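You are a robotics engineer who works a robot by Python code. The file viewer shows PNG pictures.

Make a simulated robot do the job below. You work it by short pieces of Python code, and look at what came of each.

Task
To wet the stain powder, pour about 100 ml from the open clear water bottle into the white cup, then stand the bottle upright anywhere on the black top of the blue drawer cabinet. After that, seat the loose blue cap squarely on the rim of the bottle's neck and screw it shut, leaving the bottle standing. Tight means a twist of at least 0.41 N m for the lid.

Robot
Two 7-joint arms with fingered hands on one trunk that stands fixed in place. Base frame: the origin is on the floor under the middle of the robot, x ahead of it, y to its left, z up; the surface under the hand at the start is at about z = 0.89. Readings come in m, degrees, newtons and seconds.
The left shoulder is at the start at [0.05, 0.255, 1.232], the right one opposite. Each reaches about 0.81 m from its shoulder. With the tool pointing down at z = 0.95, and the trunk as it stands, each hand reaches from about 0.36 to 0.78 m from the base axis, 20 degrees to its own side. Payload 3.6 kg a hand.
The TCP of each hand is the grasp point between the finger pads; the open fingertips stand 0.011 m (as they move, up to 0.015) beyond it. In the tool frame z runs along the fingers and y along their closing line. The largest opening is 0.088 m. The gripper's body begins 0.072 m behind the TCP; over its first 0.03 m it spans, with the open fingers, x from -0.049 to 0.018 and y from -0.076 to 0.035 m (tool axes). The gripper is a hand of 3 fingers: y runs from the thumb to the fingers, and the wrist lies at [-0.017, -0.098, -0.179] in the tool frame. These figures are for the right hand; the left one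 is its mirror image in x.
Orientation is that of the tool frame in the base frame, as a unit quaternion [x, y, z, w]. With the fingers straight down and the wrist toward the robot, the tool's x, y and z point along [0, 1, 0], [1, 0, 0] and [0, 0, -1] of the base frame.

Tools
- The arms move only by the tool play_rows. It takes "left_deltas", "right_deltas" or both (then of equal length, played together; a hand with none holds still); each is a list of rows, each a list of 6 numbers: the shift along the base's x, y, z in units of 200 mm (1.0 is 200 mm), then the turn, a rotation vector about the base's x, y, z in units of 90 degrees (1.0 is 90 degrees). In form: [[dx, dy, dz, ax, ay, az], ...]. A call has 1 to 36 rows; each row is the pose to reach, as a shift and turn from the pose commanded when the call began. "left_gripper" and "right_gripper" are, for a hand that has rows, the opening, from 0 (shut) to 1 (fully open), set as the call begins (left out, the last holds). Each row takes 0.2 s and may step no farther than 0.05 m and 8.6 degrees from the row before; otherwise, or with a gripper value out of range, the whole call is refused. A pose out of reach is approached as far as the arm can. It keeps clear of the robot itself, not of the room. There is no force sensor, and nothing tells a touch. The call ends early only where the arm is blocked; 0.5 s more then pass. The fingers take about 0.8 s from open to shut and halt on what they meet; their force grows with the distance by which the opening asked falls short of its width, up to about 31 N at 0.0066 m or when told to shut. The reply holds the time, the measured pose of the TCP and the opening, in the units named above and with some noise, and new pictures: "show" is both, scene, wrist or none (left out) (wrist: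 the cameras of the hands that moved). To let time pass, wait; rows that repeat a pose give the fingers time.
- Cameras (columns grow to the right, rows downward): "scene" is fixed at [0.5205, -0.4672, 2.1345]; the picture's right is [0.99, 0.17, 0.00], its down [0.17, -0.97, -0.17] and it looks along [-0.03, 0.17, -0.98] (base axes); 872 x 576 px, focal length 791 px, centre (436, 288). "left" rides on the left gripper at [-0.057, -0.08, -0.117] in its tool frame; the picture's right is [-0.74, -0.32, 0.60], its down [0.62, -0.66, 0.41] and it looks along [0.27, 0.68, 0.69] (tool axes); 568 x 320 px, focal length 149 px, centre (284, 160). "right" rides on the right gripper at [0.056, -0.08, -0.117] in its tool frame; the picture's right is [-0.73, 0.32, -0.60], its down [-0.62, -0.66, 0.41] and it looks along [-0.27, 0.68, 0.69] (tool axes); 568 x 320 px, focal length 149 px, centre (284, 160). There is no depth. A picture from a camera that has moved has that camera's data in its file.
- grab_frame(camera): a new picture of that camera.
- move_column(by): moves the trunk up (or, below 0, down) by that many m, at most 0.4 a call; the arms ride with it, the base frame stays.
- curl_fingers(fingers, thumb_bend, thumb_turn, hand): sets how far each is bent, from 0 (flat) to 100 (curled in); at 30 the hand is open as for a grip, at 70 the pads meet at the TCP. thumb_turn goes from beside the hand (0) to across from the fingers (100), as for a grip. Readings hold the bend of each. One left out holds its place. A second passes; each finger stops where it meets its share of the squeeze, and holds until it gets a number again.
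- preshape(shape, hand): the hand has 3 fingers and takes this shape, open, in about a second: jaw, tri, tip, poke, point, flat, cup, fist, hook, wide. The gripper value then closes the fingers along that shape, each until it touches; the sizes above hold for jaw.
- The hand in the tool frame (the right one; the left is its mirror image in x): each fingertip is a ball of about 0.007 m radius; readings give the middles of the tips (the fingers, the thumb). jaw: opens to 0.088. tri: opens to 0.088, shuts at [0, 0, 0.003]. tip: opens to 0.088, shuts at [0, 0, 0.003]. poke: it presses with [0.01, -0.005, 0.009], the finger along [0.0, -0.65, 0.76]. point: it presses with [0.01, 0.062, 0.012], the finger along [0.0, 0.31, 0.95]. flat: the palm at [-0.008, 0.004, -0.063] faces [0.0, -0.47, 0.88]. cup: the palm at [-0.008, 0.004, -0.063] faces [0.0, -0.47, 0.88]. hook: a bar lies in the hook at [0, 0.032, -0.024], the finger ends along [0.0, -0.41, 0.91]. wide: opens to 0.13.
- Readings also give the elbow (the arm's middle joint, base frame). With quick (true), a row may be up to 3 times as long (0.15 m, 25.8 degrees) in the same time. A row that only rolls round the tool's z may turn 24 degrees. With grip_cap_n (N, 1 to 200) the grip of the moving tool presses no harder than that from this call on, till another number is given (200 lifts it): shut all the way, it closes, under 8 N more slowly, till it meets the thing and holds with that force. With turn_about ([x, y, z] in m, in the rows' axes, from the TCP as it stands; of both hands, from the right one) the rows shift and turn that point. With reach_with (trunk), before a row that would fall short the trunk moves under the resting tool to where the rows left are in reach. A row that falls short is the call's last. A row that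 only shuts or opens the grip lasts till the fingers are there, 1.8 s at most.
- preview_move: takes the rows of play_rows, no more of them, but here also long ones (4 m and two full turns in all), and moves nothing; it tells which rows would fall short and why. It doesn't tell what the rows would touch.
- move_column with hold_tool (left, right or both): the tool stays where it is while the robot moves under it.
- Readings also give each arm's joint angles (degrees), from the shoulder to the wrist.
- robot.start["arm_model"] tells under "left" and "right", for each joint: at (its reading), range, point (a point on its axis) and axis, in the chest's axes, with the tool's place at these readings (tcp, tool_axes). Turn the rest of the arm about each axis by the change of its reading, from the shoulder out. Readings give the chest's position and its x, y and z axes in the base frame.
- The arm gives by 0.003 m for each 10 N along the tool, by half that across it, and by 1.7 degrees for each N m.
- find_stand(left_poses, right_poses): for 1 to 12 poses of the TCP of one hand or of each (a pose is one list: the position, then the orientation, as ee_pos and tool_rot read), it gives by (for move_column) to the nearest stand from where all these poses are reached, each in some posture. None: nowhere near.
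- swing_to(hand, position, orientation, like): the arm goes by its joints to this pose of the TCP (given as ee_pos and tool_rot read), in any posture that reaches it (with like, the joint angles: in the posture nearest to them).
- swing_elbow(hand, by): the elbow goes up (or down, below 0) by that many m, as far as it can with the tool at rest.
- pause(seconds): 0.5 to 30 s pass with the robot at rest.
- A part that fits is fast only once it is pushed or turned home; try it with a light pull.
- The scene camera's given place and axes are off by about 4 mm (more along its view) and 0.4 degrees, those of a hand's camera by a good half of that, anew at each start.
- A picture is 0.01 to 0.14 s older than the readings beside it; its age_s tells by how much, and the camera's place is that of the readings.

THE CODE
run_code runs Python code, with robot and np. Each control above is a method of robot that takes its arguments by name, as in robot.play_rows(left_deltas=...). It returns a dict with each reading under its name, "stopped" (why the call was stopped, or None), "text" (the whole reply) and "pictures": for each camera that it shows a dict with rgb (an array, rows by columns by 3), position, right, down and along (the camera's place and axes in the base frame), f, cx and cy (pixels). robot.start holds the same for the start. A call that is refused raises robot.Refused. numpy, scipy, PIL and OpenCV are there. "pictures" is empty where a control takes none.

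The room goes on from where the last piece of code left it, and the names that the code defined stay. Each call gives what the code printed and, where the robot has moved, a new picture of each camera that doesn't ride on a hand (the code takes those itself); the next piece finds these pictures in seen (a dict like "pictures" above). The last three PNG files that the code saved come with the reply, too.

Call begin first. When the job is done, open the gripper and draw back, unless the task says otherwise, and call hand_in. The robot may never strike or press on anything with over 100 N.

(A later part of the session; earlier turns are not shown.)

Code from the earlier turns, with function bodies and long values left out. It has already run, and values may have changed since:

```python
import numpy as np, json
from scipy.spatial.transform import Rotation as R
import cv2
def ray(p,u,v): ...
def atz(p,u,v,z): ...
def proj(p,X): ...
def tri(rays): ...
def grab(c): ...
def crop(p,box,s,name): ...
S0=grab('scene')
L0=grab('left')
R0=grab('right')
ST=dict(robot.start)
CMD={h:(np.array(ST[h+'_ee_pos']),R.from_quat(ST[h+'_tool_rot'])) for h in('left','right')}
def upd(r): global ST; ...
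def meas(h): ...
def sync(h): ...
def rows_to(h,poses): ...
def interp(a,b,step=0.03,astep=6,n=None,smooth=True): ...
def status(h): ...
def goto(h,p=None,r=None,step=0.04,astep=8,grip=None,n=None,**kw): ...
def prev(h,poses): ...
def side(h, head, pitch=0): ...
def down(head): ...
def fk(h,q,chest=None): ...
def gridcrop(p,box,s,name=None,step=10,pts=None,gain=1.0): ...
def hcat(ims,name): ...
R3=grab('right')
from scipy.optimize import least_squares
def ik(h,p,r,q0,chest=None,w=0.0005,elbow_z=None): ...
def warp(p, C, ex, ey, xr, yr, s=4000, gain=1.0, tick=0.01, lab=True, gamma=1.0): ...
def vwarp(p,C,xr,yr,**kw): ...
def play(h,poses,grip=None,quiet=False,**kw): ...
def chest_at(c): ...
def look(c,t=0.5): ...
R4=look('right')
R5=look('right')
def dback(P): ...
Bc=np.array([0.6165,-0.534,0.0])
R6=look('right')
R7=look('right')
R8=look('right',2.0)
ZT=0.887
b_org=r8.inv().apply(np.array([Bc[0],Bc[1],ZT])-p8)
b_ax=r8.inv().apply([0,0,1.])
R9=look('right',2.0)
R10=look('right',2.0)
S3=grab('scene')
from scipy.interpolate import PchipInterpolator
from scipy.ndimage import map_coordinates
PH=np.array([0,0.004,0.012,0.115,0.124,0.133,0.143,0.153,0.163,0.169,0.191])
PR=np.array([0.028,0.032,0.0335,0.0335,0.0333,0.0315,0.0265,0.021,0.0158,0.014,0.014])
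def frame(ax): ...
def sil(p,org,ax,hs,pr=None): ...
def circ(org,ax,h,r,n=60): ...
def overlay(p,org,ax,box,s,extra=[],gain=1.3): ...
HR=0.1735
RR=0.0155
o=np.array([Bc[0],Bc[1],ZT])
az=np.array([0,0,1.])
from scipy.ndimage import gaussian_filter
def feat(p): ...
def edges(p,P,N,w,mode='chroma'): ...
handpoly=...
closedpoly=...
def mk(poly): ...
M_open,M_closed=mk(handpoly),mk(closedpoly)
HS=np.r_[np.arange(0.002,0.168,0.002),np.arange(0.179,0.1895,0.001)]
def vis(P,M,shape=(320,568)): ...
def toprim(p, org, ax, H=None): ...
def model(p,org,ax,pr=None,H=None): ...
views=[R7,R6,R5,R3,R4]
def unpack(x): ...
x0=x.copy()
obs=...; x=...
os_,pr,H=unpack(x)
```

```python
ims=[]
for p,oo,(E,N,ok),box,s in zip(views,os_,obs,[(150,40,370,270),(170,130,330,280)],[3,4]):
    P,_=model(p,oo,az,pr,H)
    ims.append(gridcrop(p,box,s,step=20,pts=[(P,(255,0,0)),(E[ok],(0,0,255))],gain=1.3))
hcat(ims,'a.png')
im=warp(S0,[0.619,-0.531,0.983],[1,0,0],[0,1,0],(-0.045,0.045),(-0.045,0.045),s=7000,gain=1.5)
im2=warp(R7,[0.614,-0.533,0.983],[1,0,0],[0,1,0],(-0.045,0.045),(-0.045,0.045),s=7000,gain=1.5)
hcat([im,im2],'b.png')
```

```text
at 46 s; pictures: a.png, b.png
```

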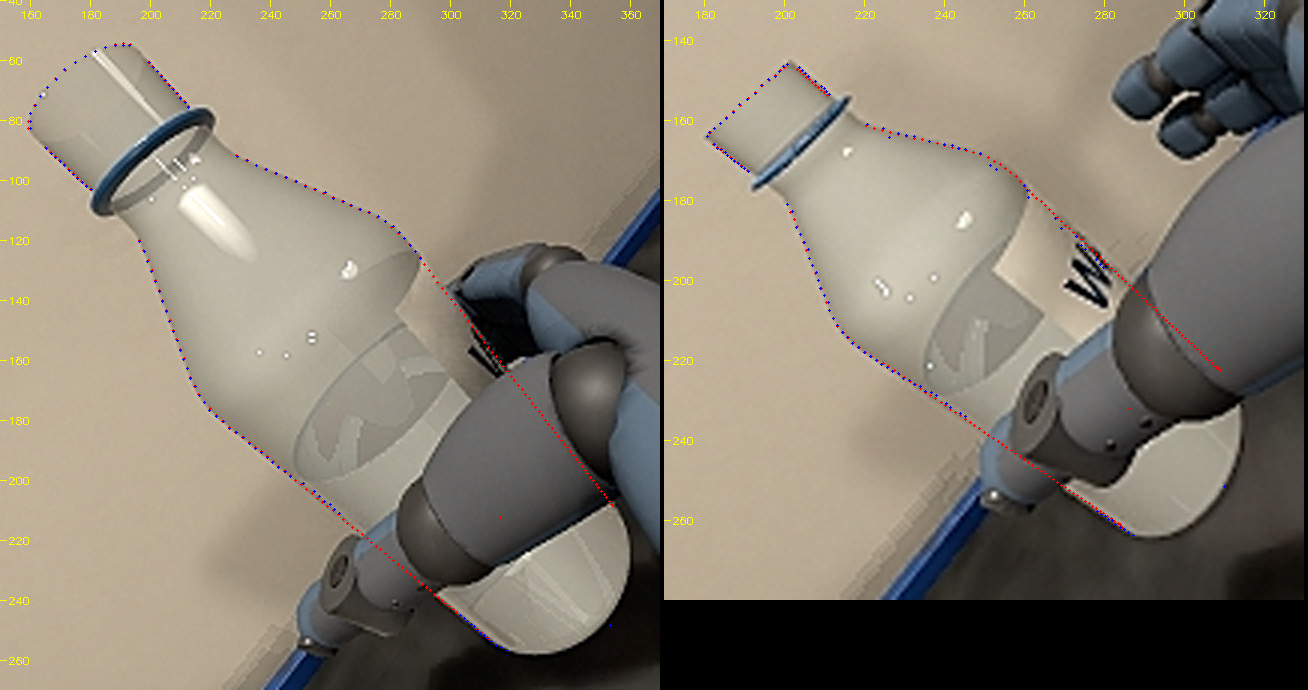

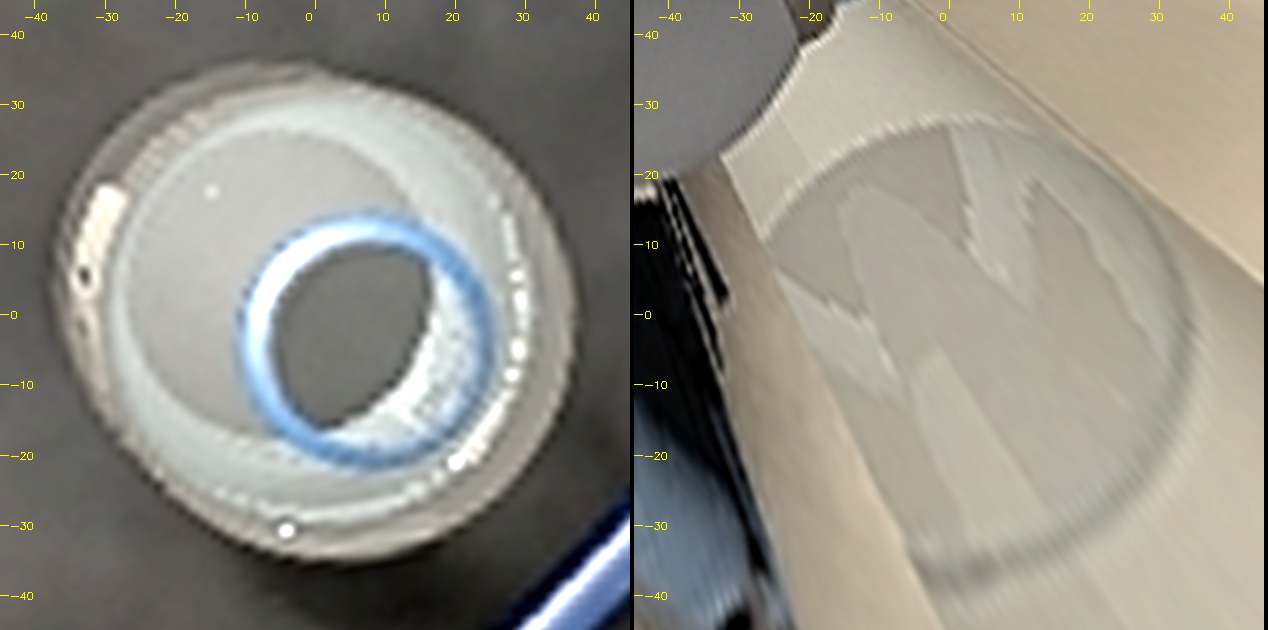

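```python
PR=np.array([0.029,0.0315,0.0323,0.0323,0.0323,0.0312,0.0265,0.0211,0.0158,0.0136,0.0136]); PH[-1]=0.1913
def baserim(p,org,ax):
    F=frame(ax);c=F.T@(p['position']-org);tc=np.arctan2(c[1],c[0])
    th=tc+np.linspace(-0.9,0.9,15); X=np.c_[0.0318*np.cos(th),0.0318*np.sin(th),np.full(15,0.001)]@F.T+org
    return proj(p,X)
def fitpose(p,org,ax,M=M_closed,ws=(6,4,3,2,1.5),fixax=False,verbose=True):
    F=frame(ax);c0=org+ax*0.1
    def un(x):
        a=ax+F[:,0]*x[3]+F[:,1]*x[4];a=a/np.linalg.norm(a);return c0+x[:3]-a*0.1,a
    x=np.zeros(5)
    for w in ws:
        P,N=model(p,*un(x));E,s,ok=edges(p,P,N,w);ok&=vis(P,M)&(s>0.02)
        def f(x):
            P,_=model(p,*un(x));return np.r_[((P-E)*N).sum(1)[ok],x[:3]*30,x[3:]*(1e4 if fixax else 1)]
        so=least_squares(f,x,loss='cauchy',f_scale=max(0.3,w/5),x_scale=[1e-3]*3+[1e-2]*2);x=so.x
    if verbose: print('fit med',round(float(np.median(np.abs(so.fun))),3),'n',ok.sum())
    return un(x)
def toolpose(p,h='right'):
    # tool pose from the camera's data
    Cm=np.c_[p['right'],p['down'],p['along']]
    Rt=Cm@CT[h][1].T
    return p['position']-Rt@CT[h][0],R.from_matrix(Rt)
CT={}
for h,p in(('right',R0),('left',L0)):
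    pp=np.array(robot.start[h+'_ee_pos']);rr=R.from_quat(robot.start[h+'_tool_rot']).as_matrix()
    CT[h]=(rr.T@(p['position']-pp),rr.T@np.c_[p['right'],p['down'],p['along']])
print(CT)
def inhand(p,bo,ba,**kw):
    pt,rt=toolpose(p);o_,a_=fitpose(p,pt+rt.apply(bo),rt.apply(ba),**kw)
    return rt.inv().apply(o_-pt),rt.inv().apply(a_),o_,a_
bo8,ba8,o8,a8=inhand(R8,b_org+[-0.002,0,-0.004],b_ax);print('R8',bo8,ba8,o8,a8)
rot=R.from_rotvec([0,np.radians(13),0]);c=bo8+ba8*0.072
g_o,g_a=c+rot.apply(bo8-c),rot.apply(ba8)
for p in(R9,R10):
    bo,ba,o_,a_=inhand(p,g_o,g_a,ws=(12,8,6,4,3,2,1.5));print(bo,ba,o_,a_,bo+ba*0.072)
hcat([overlay(R8,o8,a8,(140,30,370,280),3),overlay(R10,o_,a_,(170,30,370,280),3)],'a.png')
```

```text
{'right': (array([ 0.0563, -0.0791, -0.1165]), array([[-0.7362, -0.6218, -0.2673],
       [ 0.3177, -0.6663,  0.6746],
       [-0.5975,  0.4118,  0.688 ]])), 'left': (array([-0.0581, -0.0804, -0.116 ]), array([[-0.7337,  0.6251,  0.2666],
       [-0.3193, -0.6633,  0.6768],
       [ 0.5999,  0.4115,  0.6862]]))}
fit med 0.222 n 116
R8 [-0.0739 -0.0032 -0.0005] [ 0.984   0.0065 -0.1778] [ 0.6137 -0.5296  0.885 ] [-0.003  -0.0058  1.    ]
fit med 0.012 n 115
[-0.0757 -0.0123  0.0113] [ 0.925   0.1257 -0.3586] [ 0.6194 -0.5205  0.9257] [-0.2148 -0.0741  0.9738] [-0.0091 -0.0032 -0.0145]
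fit med 0.125 n 116
[-0.0756 -0.0122  0.0114] [ 0.9249  0.1256 -0.3589] [ 0.6194 -0.5205  0.9257] [-0.215  -0.074   0.9738] [-0.009  -0.0032 -0.0145]
at 46 s; pictures: a.png
```

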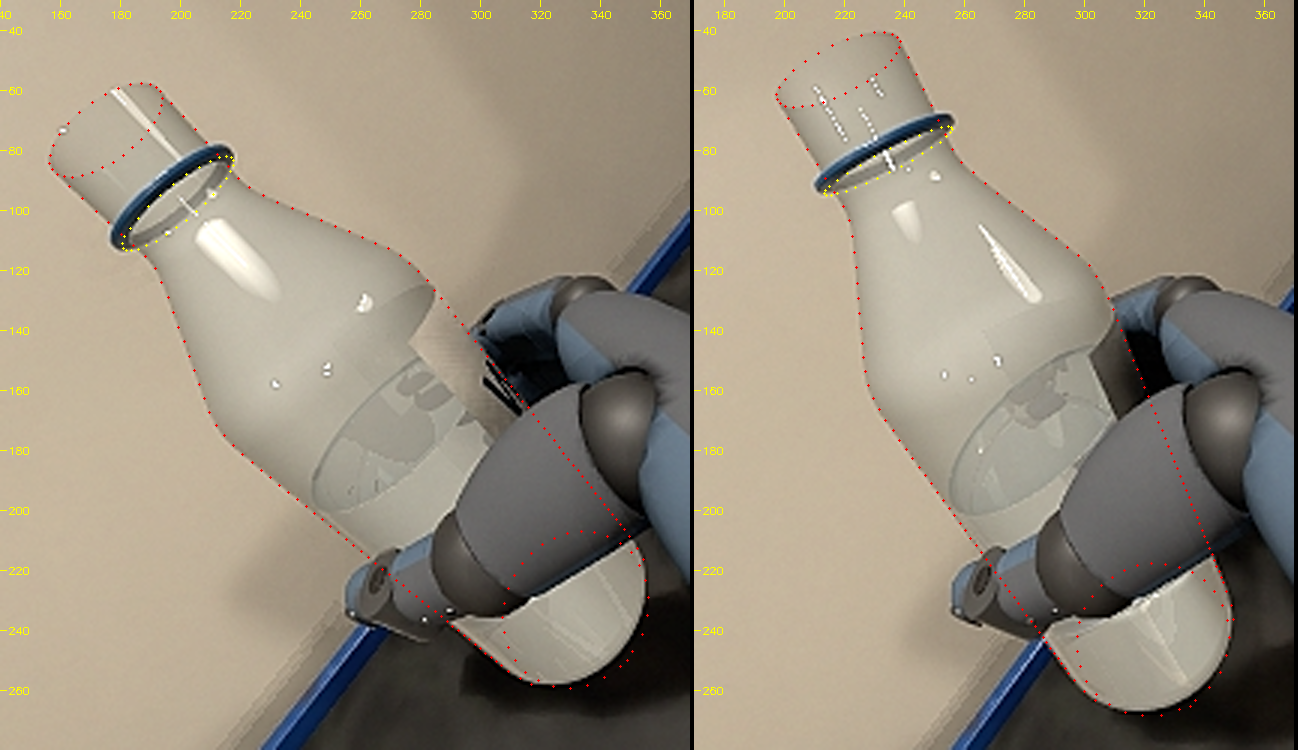

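```python
BO,BA=bo.copy(),ba.copy()
def Fb(delta=20):
    c=BO+BA*0.072;d=np.array([-0.017,-0.115,-0.19])-c;e2=-(d-BA*(d@BA));e2/=np.linalg.norm(e2);e1=np.cross(BA,e2)
    dl=np.radians(delta);e=np.cos(dl)*e1+np.sin(dl)*e2
    return np.c_[e,np.cross(BA,e),BA]   # pour dir, tilt axis, bottle axis
def brot(head,tilt):
    return R.from_euler('z',head,degrees=True)*R.from_euler('y',tilt,degrees=True)
def pose_base(base,head,tilt=0,delta=20):
    rt=brot(head,tilt)*R.from_matrix(Fb(delta)).inv()
    return np.array(base)-rt.apply(BO),rt
LIP=np.array([0.0136,0,0.1913])
def pose_lip(lip,head,tilt,delta=20):
    return pose_base(np.array(lip)-brot(head,tilt).apply(LIP),head,tilt,delta)
def vol(tilt,wall=0.002,level=None,hb=0.002):
    hs=np.arange(hb,0.1913,0.0005)+0.00025;r=PchipInterpolator(PH,PR)(hs)-wall;t=np.radians(tilt)
    if level is None: level=0.1913*np.cos(t)-(0.0136-wall)*np.sin(t)
    u=np.clip((level-hs*np.cos(t))/max(np.sin(t),1e-6)/r,-1,1)
    return float((r*r*(np.arccos(-u)+u*np.sqrt(1-u*u))).sum()*0.0005*1e6)
for wall in(0.001,0.002): print(wall,'V0',vol(0,wall,0.098),'full',vol(0,wall,0.19),[(t,round(vol(t,wall))) for t in range(76,92,1)])
goto('right',*pose_base([0.61,-0.52,0.935],20),step=0.015,astep=3)
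goto('right',*pose_base([0.55,-0.49,0.94],45),step=0.015,astep=3)
R11=look('right',2.0)
bo,ba,o_,a_=inhand(R11,BO,BA);print(bo,ba,o_,a_)
```

```text
0.001 V0 294.58164752388296 full 466.38305925988493 [(76, 356), (77, 343), (78, 327), (79, 311), (80, 293), (81, 275), (82, 257), (83, 238), (84, 220), (85, 201), (86, 182), (87, 163), (88, 145), (89, 127), (90, 110), (91, 93)]
0.002 V0 276.03223212407875 full 434.8002869564995 [(76, 342), (77, 331), (78, 317), (79, 301), (80, 285), (81, 268), (82, 250), (83, 232), (84, 214), (85, 196), (86, 178), (87, 160), (88, 142), (89, 125), (90, 108), (91, 91)]
t=48.4 right pos [ 0.6249 -0.5275  1.0106] err mm [-0.6 -0.6  0. ] rot err [ 0.19 -0.18  0.01] w 0.0561 q [37.2, 36.9, -40.0, 66.5, 148.5, 67.4, -14.2] elbow [0.2046, -0.4262, 1.1121] stopped None
t=51.4 right pos [ 0.5676 -0.4898  1.0159] err mm [ 0.6 -0.1  0.3] rot err [ 0.19  0.03 -0.08] w 0.0559 q [19.7, 56.6, -38.9, 92.8, 151.2, 52.1, -10.6] elbow [0.1121, -0.5017, 1.1424] stopped None
fit med 0.183 n 116
[-0.0756 -0.0128  0.0122] [ 0.9195  0.1278 -0.3718] [ 0.5503 -0.4903  0.9426] [-0.0082 -0.006   0.9999]
at 53 s; pictures: scene
```

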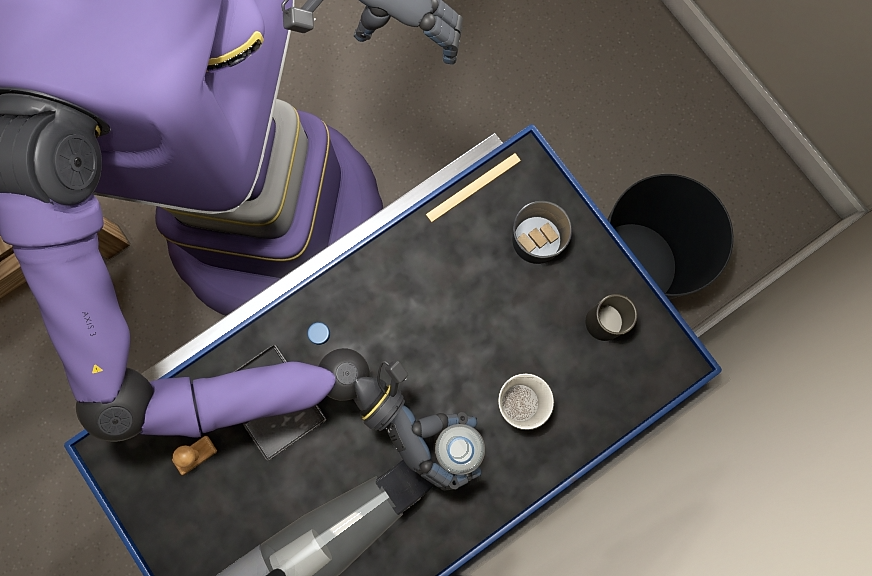

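```python
def track(t=1.0,upd_=True,M=M_closed):
    global BO,BA
    p=look('right',t);bo,ba,o_,a_=inhand(p,BO,BA,M=M,verbose=False)
    print('inhand',bo,ba,'moved deg',round(np.degrees(np.arccos(min(1,ba@BA))),2),'| base',o_,'tilt',round(np.degrees(np.arccos(a_[2])),2),'head',round(np.degrees(np.arctan2(a_[1],a_[0])),1),'w',ST['right_grip_width'])
    if upd_: BO,BA=bo,ba
    p['o'],p['a']=o_,a_
    return p
def levelmap(p,o_,a_,rw=0.030,hr=(0.04,0.12),s=5000):
    # rows: height along the axis (level plane), columns: angle from the side facing the camera
    c=p['position']-o_;tc=np.arctan2(c[1],c[0]);th=tc+np.radians(np.arange(-180,180,0.6))+np.pi
    hs=np.arange(hr[1],hr[0],-1/s)
    X=o_+hs[:,None,None]*a_+np.c_[rw*np.cos(th),rw*np.sin(th),0*th][None]
    uv=proj(p,X).astype(np.float32)-0.5
    im=cv2.remap(p['rgb'],uv[...,0],uv[...,1],cv2.INTER_CUBIC)
    im=np.clip((im.astype(float)-70)*2.4,0,255).astype(np.uint8)
    for y in np.arange(hr[0],hr[1],0.005):
        V=int((hr[1]-y)*s); cv2.line(im,(0,V),(8,V),(255,0,0),1);cv2.line(im,(296,V),(304,V),(255,0,0),1);cv2.line(im,(592,V),(600,V),(255,0,0),1); cv2.putText(im,str(int(round(y*1000))),(10,V+4),0,0.35,(255,0,0),1)
    return im
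BO,BA=bo,ba
play('right',[CMD['right']]*4,grip=0.0,grip_cap_n=200)
for i in range(3): R12=track(3.0)
hcat([levelmap(R7,os_[0],az),levelmap(R12,R12['o'],R12['a'])],'a.png')
```

```text
t=54.3 right pos [ 0.5676 -0.49    1.0159] err mm [ 0.6 -0.3  0.3] rot err [ 0.25  0.03 -0.17] w 0.0546 q [19.8, 56.6, -38.9, 92.8, 151.2, 52.1, -10.7] elbow [0.1121, -0.5017, 1.1424] stopped None
inhand [-0.0758 -0.0122  0.0122] [ 0.9193  0.1252 -0.373 ] moved deg 0.16 | base [ 0.5503 -0.4909  0.9425] tilt 0.6 head -159.9 w 0.0546
inhand [-0.0756 -0.0123  0.0124] [ 0.9189  0.127  -0.3735] moved deg 0.11 | base [ 0.5505 -0.4907  0.9426] tilt 0.66 head -151.8 w 0.0544
inhand [-0.0751 -0.0131  0.0126] [ 0.9166  0.1358 -0.3761] moved deg 0.54 | base [ 0.5508 -0.4898  0.9429] tilt 1.07 head -128.4 w 0.0543
at 63 s; pictures: scene, a.png
```

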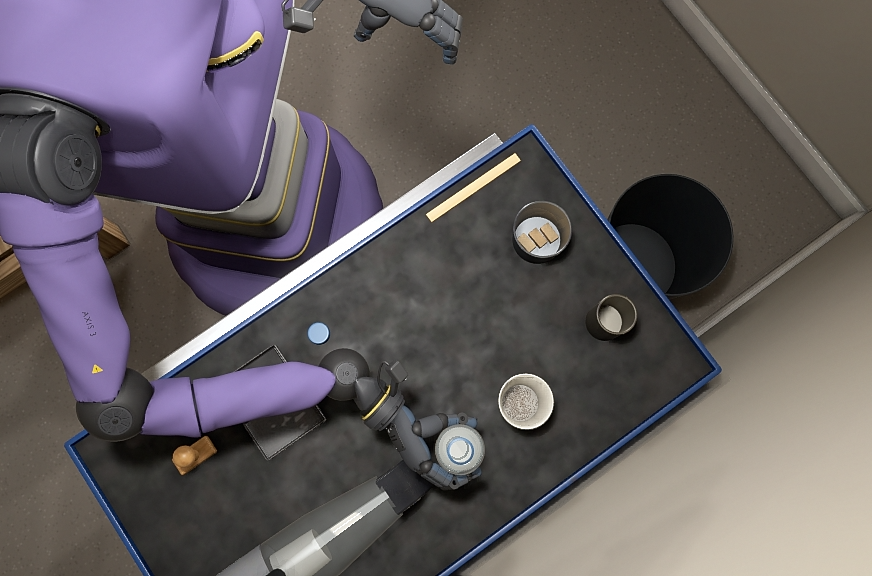

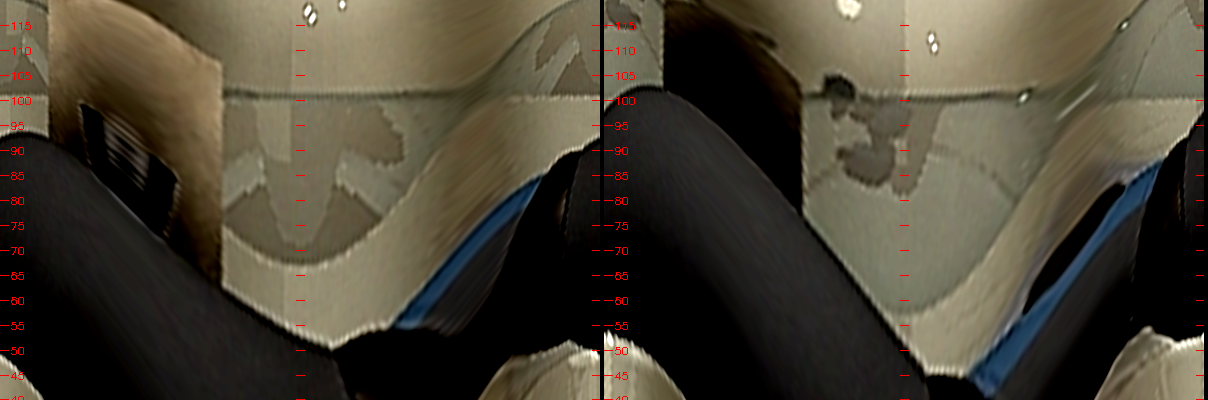

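```python
BO,BA=np.array([-0.0757,-0.0124,0.0123]),np.array([0.919,0.127,-0.3733]);BA/=np.linalg.norm(BA)
HD=45; hd=np.array([np.cos(np.radians(HD)),np.sin(np.radians(HD)),0])
CUP=np.array([0.640,-0.409,0.973]); LIPF=CUP-0.012*hd; LIPZ=0.995
def lip_at(t):
    a=np.radians(t); z=0.942+0.1913*np.cos(a)+0.0187*np.sin(a)-0.019*max(0,1-t/20)*0
    z=0.5*(z+LIPZ+np.hypot(z-LIPZ,0.006))
    s=min(1,np.sin(a)/np.sin(np.radians(72)))
    xy=(np.array([0.55,-0.49,0])+0.0136*hd)*(1-s)+LIPF*s
    return np.array([xy[0],xy[1],z])
def ppose(t): return pose_lip(lip_at(t),HD,t)
TILT=0
def tiltto(t,rate=2.0,**kw):
    global TILT
    n=max(2,int(np.ceil(1.5*abs(t-TILT)/rate)));u=np.arange(1,n+1)/n;u=u*u*(3-2*u)
    r=play('right',[ppose(TILT+(t-TILT)*k) for k in u],**kw);TILT=t;return r
q=ST['right_joint angles']
for t in(0,20,40,60,70,80,88):
    p,r=ppose(t);q,e,pts=ik('right',p,r,q);print(t,lip_at(t),'tcp',p,np.round(q),round(e,1),'elbow',pts[3],'wrist',pts[5],'cam',p+r.apply(CT['right'][0]),'thumb',p+r.apply([0,-0.05,-0.02]))
prev('right',[ppose(t) for t in np.arange(0,89,4)])
```

```text
0 [ 0.5596 -0.4804  1.1334] tcp [ 0.5673 -0.4896  1.0178] [ 21.  57. -39.  92. 152.  52. -12.] 0.0 elbow [ 0.1157 -0.5051  1.1409] wrist [ 0.3791 -0.4194  1.0568] cam [ 0.4654 -0.4164  1.103 ] thumb [ 0.5398 -0.4433  1.0189]
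20 [ 0.5855 -0.4578  1.1282] tcp [ 0.5653 -0.4949  1.02  ] [ 27.  59. -45.  95. 163.  60. -36.] 0.0 elbow [ 0.1288 -0.5122  1.1592] wrist [ 0.39   -0.4117  1.0852] cam [ 0.4848 -0.4002  1.107 ] thumb [ 0.5375 -0.4489  1.0165]
40 [ 0.6082 -0.4379  1.1006] tcp [ 0.5636 -0.4995  1.0128] [ 24.  51. -33.  94. 164.  66. -67.] 0.0 elbow [ 0.1338 -0.4885  1.1274] wrist [ 0.4069 -0.3977  1.0963] cam [ 0.5037 -0.3842  1.0911] thumb [ 0.5344 -0.4549  1.0051]
60 [ 0.6251 -0.4231  1.054 ] tcp [ 0.5624 -0.5027  0.9972] [ 30.  49. -40.  89. 163.  73. -83.] 0.0 elbow [ 0.1577 -0.4765  1.127 ] wrist [ 0.4276 -0.3791  1.0889] cam [ 0.5198 -0.3702  1.0574] thumb [ 0.5309 -0.4605  0.9862]
70 [ 0.6307 -0.4182  1.0253] tcp [ 0.5621 -0.5038  0.9868] [ 33.  46. -43.  86. 161.  76. -91.] 0.0 elbow [ 0.1704 -0.4673  1.125 ] wrist [ 0.4386 -0.3688  1.0786] cam [ 0.5262 -0.3645  1.035 ] thumb [ 0.5291 -0.4629  0.9747]
80 [ 0.6315 -0.4175  0.9974] tcp [ 0.5594 -0.5066  0.9784] [ 35.  45. -47.  82. 159.  79. -98.] 0.0 elbow [ 0.1809 -0.4591  1.1238] wrist [ 0.4471 -0.3604  1.0673] cam [ 0.5286 -0.3622  1.0132] thumb [ 0.5249 -0.4673  0.9655]
88 [ 0.6315 -0.4175  0.9953] tcp [ 0.5583 -0.5076  0.9924] [  38.   44.  -49.   82.  159.   82. -106.] 0.0 elbow [ 0.1897 -0.4574  1.1291] wrist [ 0.4546 -0.3529  1.0771] cam [ 0.5304 -0.3604  1.0157] thumb [ 0.5225 -0.4696  0.9791]
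every row is in reach
right fingertips at the last pose, as now bent (base frame): [[0.587, -0.52, 1.003], [0.572, -0.532, 1.01], [0.535, -0.492, 0.97]]
at 63 s; pictures: scene
```

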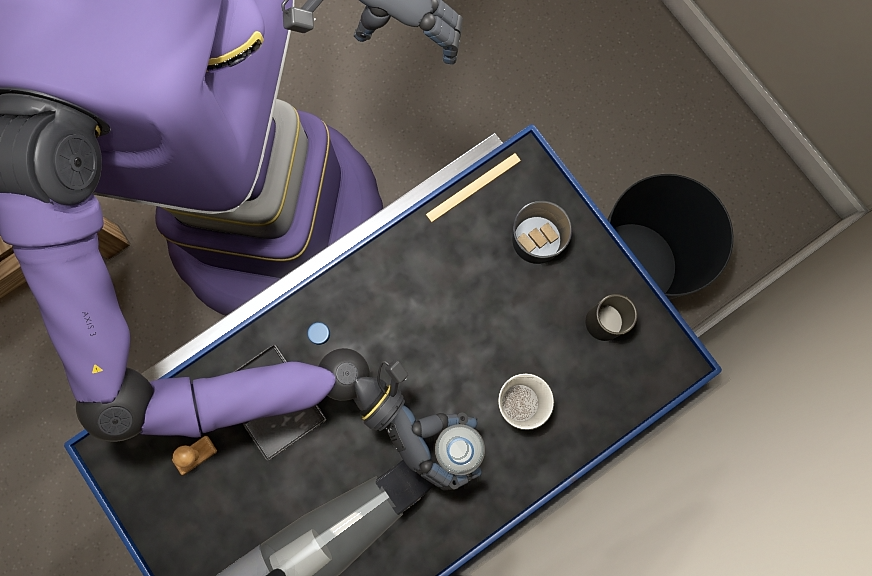

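```python
upd(robot.swing_elbow(hand='right',by=-0.05)); status('right')
goto('right',*ppose(0),n=4)
tiltto(40,rate=3); p=track(1.5,upd_=False)
tiltto(65,rate=2); R13=track(1.5,upd_=False)
hcat([overlay(R13,R13['o'],R13['a'],(100,10,400,300),3)],'a.png')
```

```text
t=64.3 right pos [ 0.5675 -0.4902  1.016 ] err mm [ 0.5 -0.5  0.4] rot err [ 0.08  0.18 -0.15] w 0.0543 q [10.7, 46.4, -19.8, 92.7, 149.7, 45.9, -25.0] elbow [0.0965, -0.4719, 1.0974] stopped None
t=65.4 right pos [ 0.5665 -0.4899  1.0191] err mm [-0.8 -0.3  1.3] rot err [ 0.03 -0.01  0.18] w 0.0543 q [11.0, 47.2, -20.3, 93.1, 150.9, 46.2, -26.1] elbow [0.0963, -0.4756, 1.1012] stopped None
t=69.7 right pos [ 0.5642 -0.4993  1.0136] err mm [0.6 0.2 0.8] rot err [-0.13  0.   -0.14] w 0.054 q [22.5, 51.0, -31.5, 94.8, 163.5, 65.9, -67.2] elbow [0.1288, -0.4875, 1.1271] stopped None
inhand [-0.0748 -0.0136  0.014 ] [ 0.9095  0.1368 -0.3926] moved deg 1.35 | base [ 0.5153 -0.5314  0.9613] tilt 38.76 head 45.5 w 0.0542
t=75.1 right pos [ 0.5626 -0.5037  0.9922] err mm [ 0.4 -0.4  0.1] rot err [ 0.11 -0.16 -0.11] w 0.0512 q [24.9, 41.9, -29.1, 88.6, 156.6, 72.4, -94.4] elbow [0.1536, -0.4539, 1.099] stopped None
inhand [-0.0745 -0.0135  0.014 ] [ 0.9109  0.1406 -0.388 ] moved deg 1.24 | base [ 0.5033 -0.5459  0.9701] tilt 63.76 head 44.8 w 0.0512
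at 77 s; pictures: scene, a.png
```

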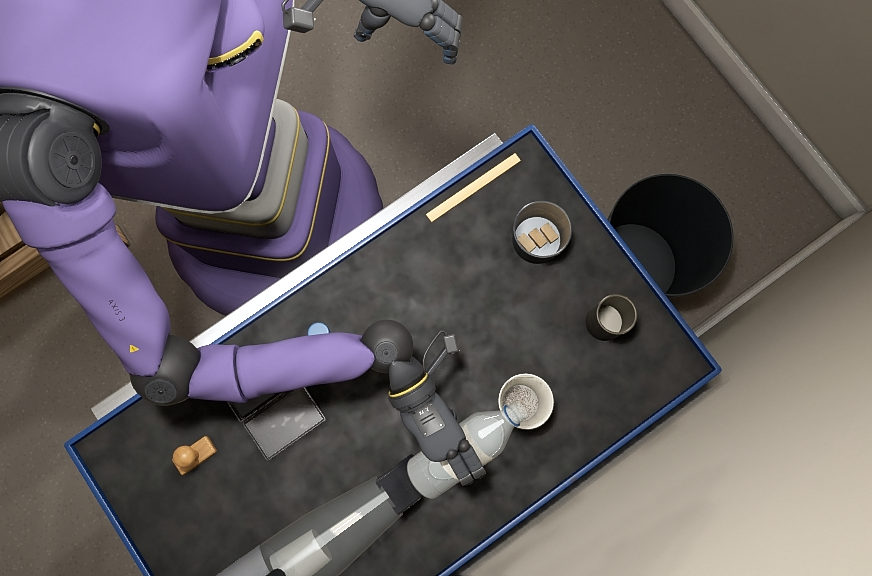

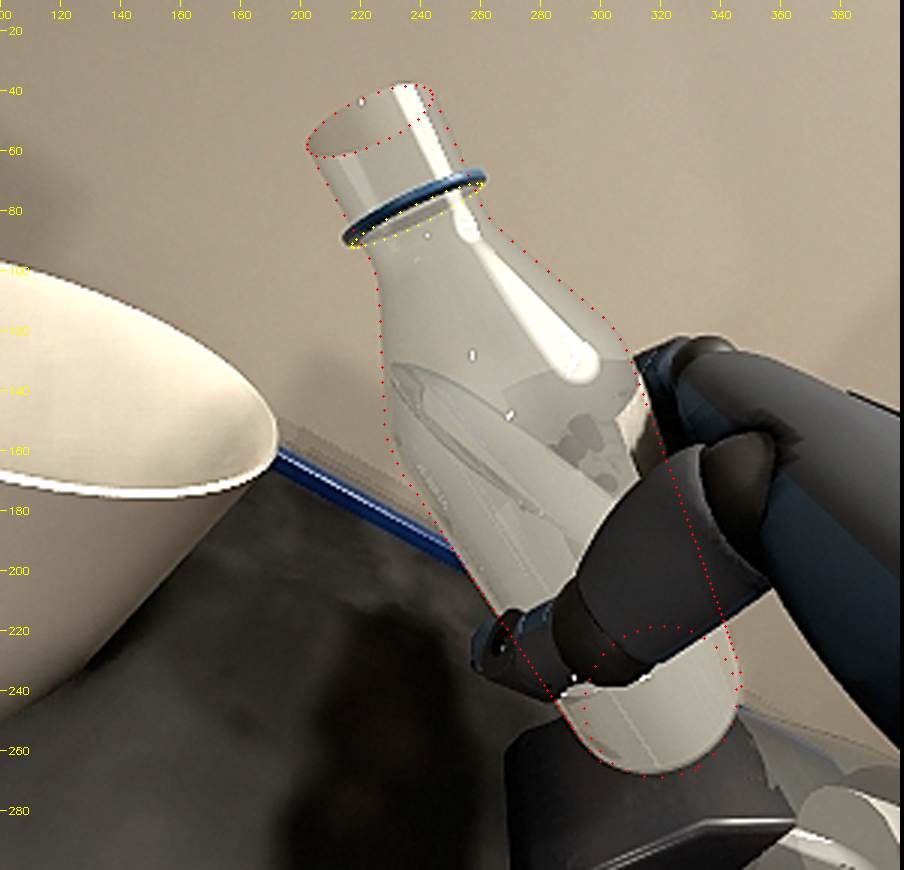

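```python
print(ST['right_fingertips'],ST['right_bend'])
p=track(2.0); print(ST['right_fingertips'])
goto('right',*ppose(65),n=4)
tiltto(75,rate=1); R14=track(2.0,upd_=False); S4=grab('scene'); print(ST['right_fingertips'])
def pourview(p,S=None):
    im=warp(p,[LIPF[0],LIPF[1],0],hd,[0,0,1],(-0.10,0.07),(0.93,1.05),s=4000,gain=1.2)
    if S is None: return im
    return [im,warp(S,[CUP[0],CUP[1],0.973],hd,[-hd[1],hd[0],0],(-0.07,0.05),(-0.06,0.06),s=4000)]
hcat(pourview(R14,S4),'a.png')
```

```text
[[0.01, 0.03, 0.0043], [-0.0094, 0.03, 0.0039], [-0.0003, -0.0364, 0.003]] [49.0, 43.0, 100.0]
inhand [-0.0744 -0.0135  0.014 ] [ 0.9113  0.1423 -0.3865] moved deg 1.24 | base [ 0.5034 -0.5458  0.9701] tilt 63.77 head 44.7 w 0.0512
[[0.01, 0.03, 0.0043], [-0.0094, 0.03, 0.0039], [-0.0003, -0.0364, 0.003]]
t=79.7 right pos [ 0.5622 -0.5039  0.9922] err mm [ 1.  -0.3 -0.3] rot err [0.06 0.08 0.07] w 0.0512 q [25.2, 42.2, -29.5, 88.7, 156.7, 72.7, -95.6] elbow [0.1515, -0.4515, 1.1024] stopped None
t=82.8 right pos [ 0.559  -0.5067  0.9818] err mm [-0.9 -1.4 -0.1] rot err [ 0.22 -0.19 -0.03] w 0.0486 q [26.2, 39.0, -29.7, 85.2, 152.5, 74.3, -104.1] elbow [0.1603, -0.4422, 1.0926] stopped None
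inhand [-0.0736 -0.0149  0.0137] [ 0.9076  0.1599 -0.3881] moved deg 1.04 | base [ 0.4979 -0.5496  0.9723] tilt 74.18 head 44.2 w 0.0486
[[0.01, 0.03, 0.0043], [-0.0094, 0.03, 0.0039], [0.0021, -0.0353, 0.0016]]
at 85 s; pictures: scene, a.png
```

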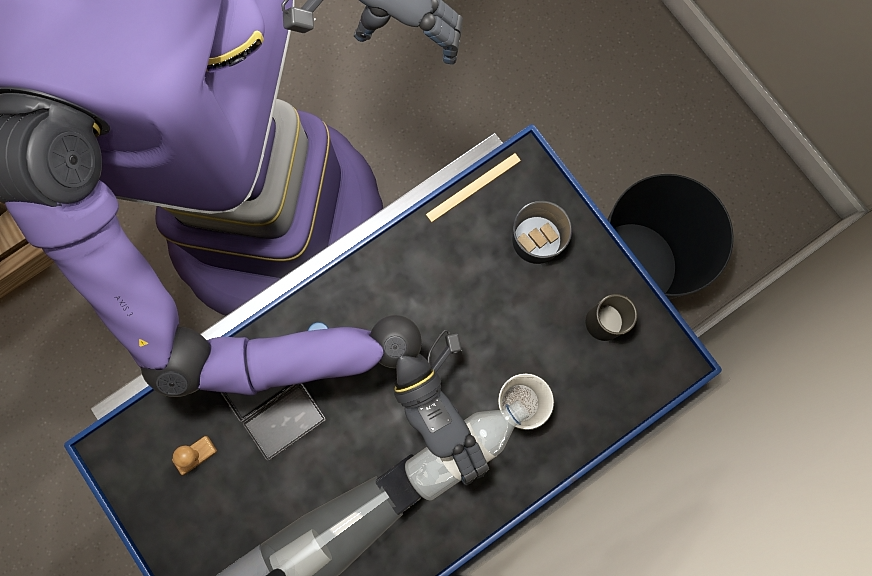

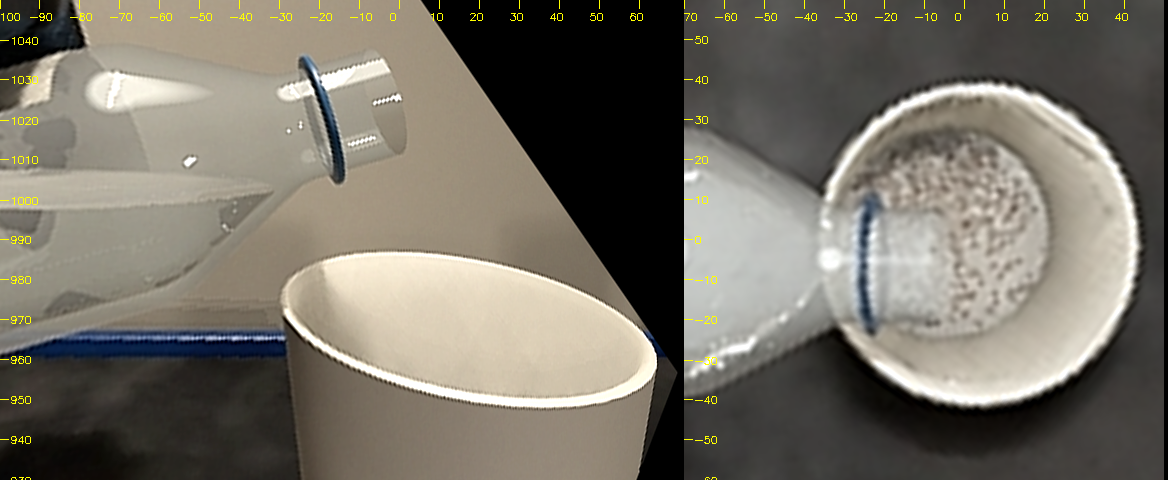

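```python
p=track(1.0)
goto('right',*ppose(75),n=4)
ims=[]
for t in(78.5,80,81):
    tiltto(t,rate=0.6,quiet=True); p=track(1.5,upd_=False); ims.append(warp(p,[LIPF[0],LIPF[1],0],hd,[0,0,1],(-0.06,0.04),(0.94,1.035),s=4000,gain=1.2))
print(ST['right_fingertips'])
hcat(ims,'a.png')
```

```text
inhand [-0.0736 -0.0148  0.0137] [ 0.9078  0.1603 -0.3876] moved deg 1.05 | base [ 0.4979 -0.5496  0.9723] tilt 74.19 head 44.2 w 0.0486
t=87.5 right pos [ 0.5595 -0.5058  0.9821] err mm [-0.1 -0.   0.5] rot err [0.12 0.17 0.  ] w 0.0486 q [26.1, 39.3, -29.9, 85.5, 152.8, 73.9, -105.1] elbow [0.1611, -0.4434, 1.0941] stopped None
inhand [-0.0737 -0.015   0.0133] [ 0.909   0.1589 -0.3854] moved deg 0.16 | base [ 0.4975 -0.5526  0.9746] tilt 78.62 head 44.9 w 0.0486
inhand [-0.0736 -0.0148  0.0133] [ 0.9098  0.1594 -0.3833] moved deg 0.28 | base [ 0.4974 -0.5525  0.9781] tilt 80.01 head 44.8 w 0.0486
inhand [-0.0738 -0.0149  0.0133] [ 0.9097  0.1585 -0.3838] moved deg 0.26 | base [ 0.4961 -0.5536  0.9795] tilt 81.21 head 44.9 w 0.0486
[[0.01, 0.03, 0.0043], [-0.0094, 0.03, 0.0039], [0.0021, -0.0353, 0.0016]]
at 99 s; pictures: scene, a.png
```

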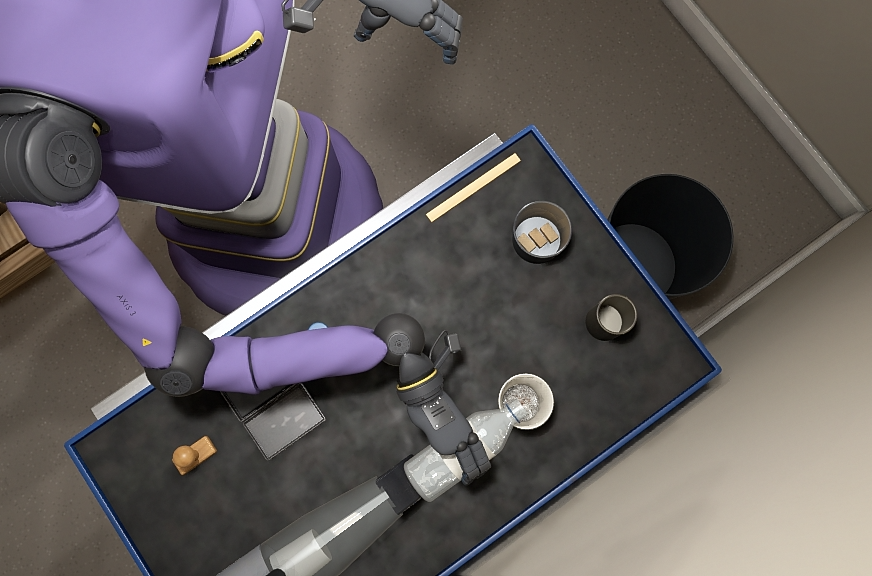

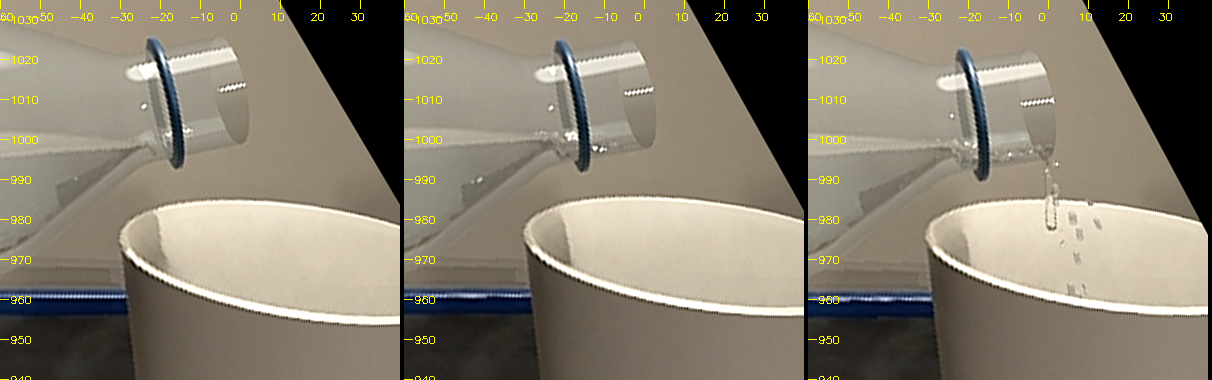

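```python
ims=[]
def pv(p): return warp(p,[LIPF[0],LIPF[1],0],hd,[0,0,1],(-0.06,0.04),(0.94,1.035),s=3000,gain=1.2)
tiltto(83,rate=0.5,quiet=True); ims.append(pv(look('right',0.5)))
tiltto(84.5,rate=0.5,quiet=True); ims.append(pv(look('right',0.5)))
ims.append(pv(look('right',2.0)));t1=ST['time']
p=look('right',2.0); ims.append(pv(p)); R15=p
tiltto(77,rate=1.5,quiet=True); upd(robot.pause(seconds=1.5))
bo,ba,o_,a_=inhand(R15,BO,BA);print('tilt at last pour picture',np.degrees(np.arccos(a_[2])))
hcat(ims,'a.png')
tiltto(0,rate=3); R16=track(4.0); S5=grab('scene'); print(ST['right_fingertips'])
hcat([levelmap(R16,R16['o'],R16['a']),warp(S5,[CUP[0],CUP[1],0.973],[1,0,0],[0,1,0],(-0.05,0.05),(-0.05,0.05),s=4000)],'b.png')
```

```text
fit med 0.201 n 107
tilt at last pour picture 84.76851089622846
t=125.9 right pos [ 0.5672 -0.4898  1.0177] err mm [ 0.6 -0.   1.1] rot err [-0.03  0.29 -0.01] w 0.0486 q [7.1, 30.0, 0.0, 93.0, 152.0, 37.2, -52.2] elbow [0.0865, -0.4116, 1.0461] stopped None
inhand [-0.0741 -0.0148  0.0135] [ 0.9046  0.1566 -0.3965] moved deg 0.58 | base [ 0.5504 -0.4911  0.942 ] tilt 0.4 head 123.1 w 0.0465
[[0.01, 0.03, 0.0043], [-0.0094, 0.03, 0.0039], [0.0019, -0.0336, 0.002]]
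at 130 s; pictures: scene, a.png, b.png
```

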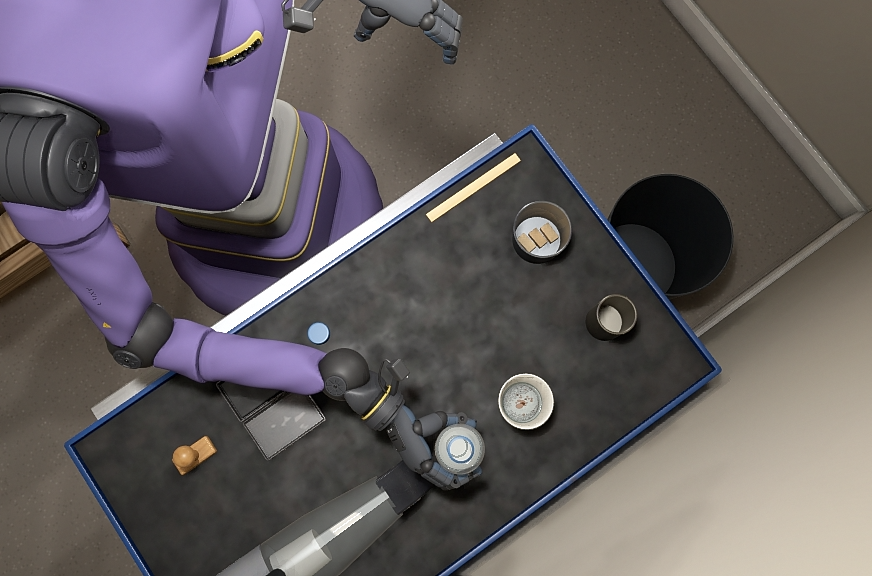

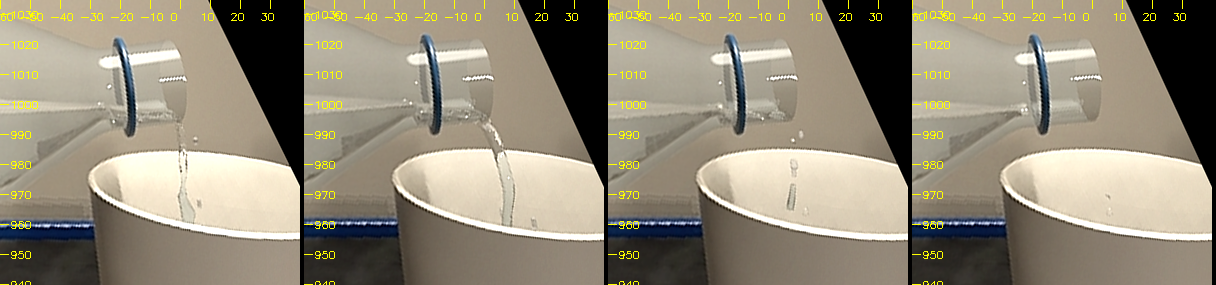

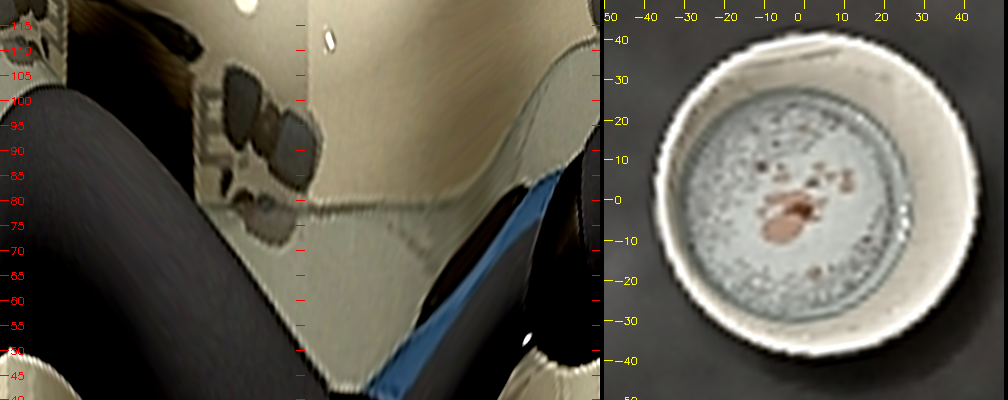

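```python
pp,rr=pose_lip([0.665,-0.405,1.19],HD,50)
cam=pp+rr.apply(CT['right'][0]);Cm=rr.as_matrix()@CT['right'][1]
pc=dict(position=cam,right=Cm[:,0],down=Cm[:,1],along=Cm[:,2],f=148.7,cx=284,cy=160)
print(pp,cam,proj(pc,circ(CUP,az,0,0.04,8)),proj(pc,circ(CUP,az,-0.06,0.03,4)), dback(pp))
pp2,rr2=pose_lip([0.67,-0.43,1.15],HD,50)
cam=pp2+rr2.apply(CT['right'][0]);pc['position']=cam
print(pp2,cam,proj(pc,circ(CUP,az,0,0.04,8)),proj(pc,circ(CUP,az,-0.06,0.03,4)), dback(pp2))
```

```text
[ 0.6101 -0.4773  1.1158] [ 0.5598 -0.3515  1.184 ] [[140.8105 266.0866]
 [101.7916 297.1945]
 [ 84.2717 346.2248]
 [117.4262 371.1171]
 [170.3057 346.0229]
 [197.6568 304.5946]
 [196.3065 273.6528]
 [175.3006 259.7887]] [[133.7495 306.9166]
 [ 97.3137 367.4962]
 [151.4455 365.5105]
 [174.0406 309.5262]] 0.11285833937212952
[ 0.6151 -0.5023  1.0758] [ 0.5648 -0.3765  1.144 ] [[111.7993 258.6256]
 [ 49.7705 298.7173]
 [  8.2276 371.3455]
 [ 55.1831 409.1099]
 [141.5193 366.3468]
 [183.8293 307.9541]
 [184.316  268.9319]
 [158.4403 251.8055]] [[105.5582 310.4324]
 [ 45.2762 393.674 ]
 [122.2046 388.0756]
 [157.5513 313.3462]] 0.09154333937212965
at 130 s; pictures: none, as the robot has not moved
```

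```python
def campose(h,pp,rr):
    Cm=rr.as_matrix()@CT[h][1]
    return dict(position=pp+rr.apply(CT[h][0]),right=Cm[:,0],down=Cm[:,1],along=Cm[:,2],f=148.7,cx=284,cy=160)
rng=np.random.default_rng(0);best=[]
rim=circ(CUP,az,0,0.042,12)
for i in range(20000):
    head=rng.uniform(30,100);t=rng.uniform(20,60)
    base=np.array([rng.uniform(0.5,0.7),rng.uniform(-0.55,-0.35),rng.uniform(1.0,1.12)])
    pp,rr=pose_base(base,head,t);pc=campose('right',pp,rr)
    d=pc['position']-CUP;el=np.degrees(np.arctan2(d[2],np.hypot(d[0],d[1])))
    if el<50: continue
    top=base+brot(head,t).apply([0,0,0.19])
    if min(dback(base),dback(top),dback(pp))<0.08: continue
    uv=proj(pc,rim)
    if uv[:,1].max()>318 or uv[:,0].min()<5 or uv[:,0].max()>250: continue
    best.append((np.linalg.norm(d),el,head,t,*base))
best.sort();print(len(best));print(np.array(best[:8]))
```

```text
956
[[ 0.1669 53.346  53.8677 53.3857  0.5698 -0.5278  1.0076]
 [ 0.1688 51.3129 36.5951 54.6508  0.5502 -0.4846  1.0082]
 [ 0.175  51.3951 66.2927 57.6854  0.5908 -0.5287  1.02  ]
 [ 0.1767 51.2719 33.0938 58.7825  0.55   -0.4727  1.0237]
 [ 0.1772 50.562  46.9237 55.5129  0.5328 -0.5307  1.0152]
 [ 0.1799 53.0185 40.0214 47.945   0.5381 -0.5033  1.006 ]
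 [ 0.1801 52.3699 54.7796 57.0761  0.5748 -0.5068  1.0245]
 [ 0.1816 55.2226 71.4154 47.2589  0.6121 -0.5192  1.01  ]]
at 130 s; pictures: none, as the robot has not moved
```

```python
goto('right',*pose_base([0.545,-0.50,1.02],HD,10),step=0.02,astep=3)
goto('right',*pose_base([0.565,-0.525,1.012],50,50),step=0.02,astep=3)
R17=track(2.0)
gridcrop(R17,(100,170,270,320),6,'a.png',step=20)
```

```text
STOPPED/SHORT None ['right hand out of reach, approached as far as the arm can: row 5 (row 5: joint 5 at its end (1 is at the shoulder); short by 0.008 m and 1.0 degrees)', "right joints allow a turn about the tool's z of: [0.0, -360.0]"]
t=131.4 right pos [ 0.5711 -0.4909  1.0786] err mm [ -0.6  -0.2 -12.7] rot err [ 1.04 -1.27 -0.21] w 0.0465 q [11.5, 39.0, -4.4, 101.7, 163.7, 52.4, -63.4] elbow [0.1038, -0.4514, 1.0777] stopped None
t=135.8 right pos [ 0.6166 -0.4819  1.0498] err mm [ 0.2  0.9 -0.5] rot err [ 0.04 -0.   -0.13] w 0.0465 q [28.7, 35.0, -17.1, 87.7, 161.3, 62.5, -102.1] elbow [0.174, -0.4268, 1.094] stopped None
inhand [-0.0734 -0.0142  0.0157] [ 0.8968  0.1521 -0.4154] moved deg 1.2 | base [ 0.5658 -0.5257  1.0094] tilt 49.14 head 51.0 w 0.0465
at 138 s; pictures: scene, a.png
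```

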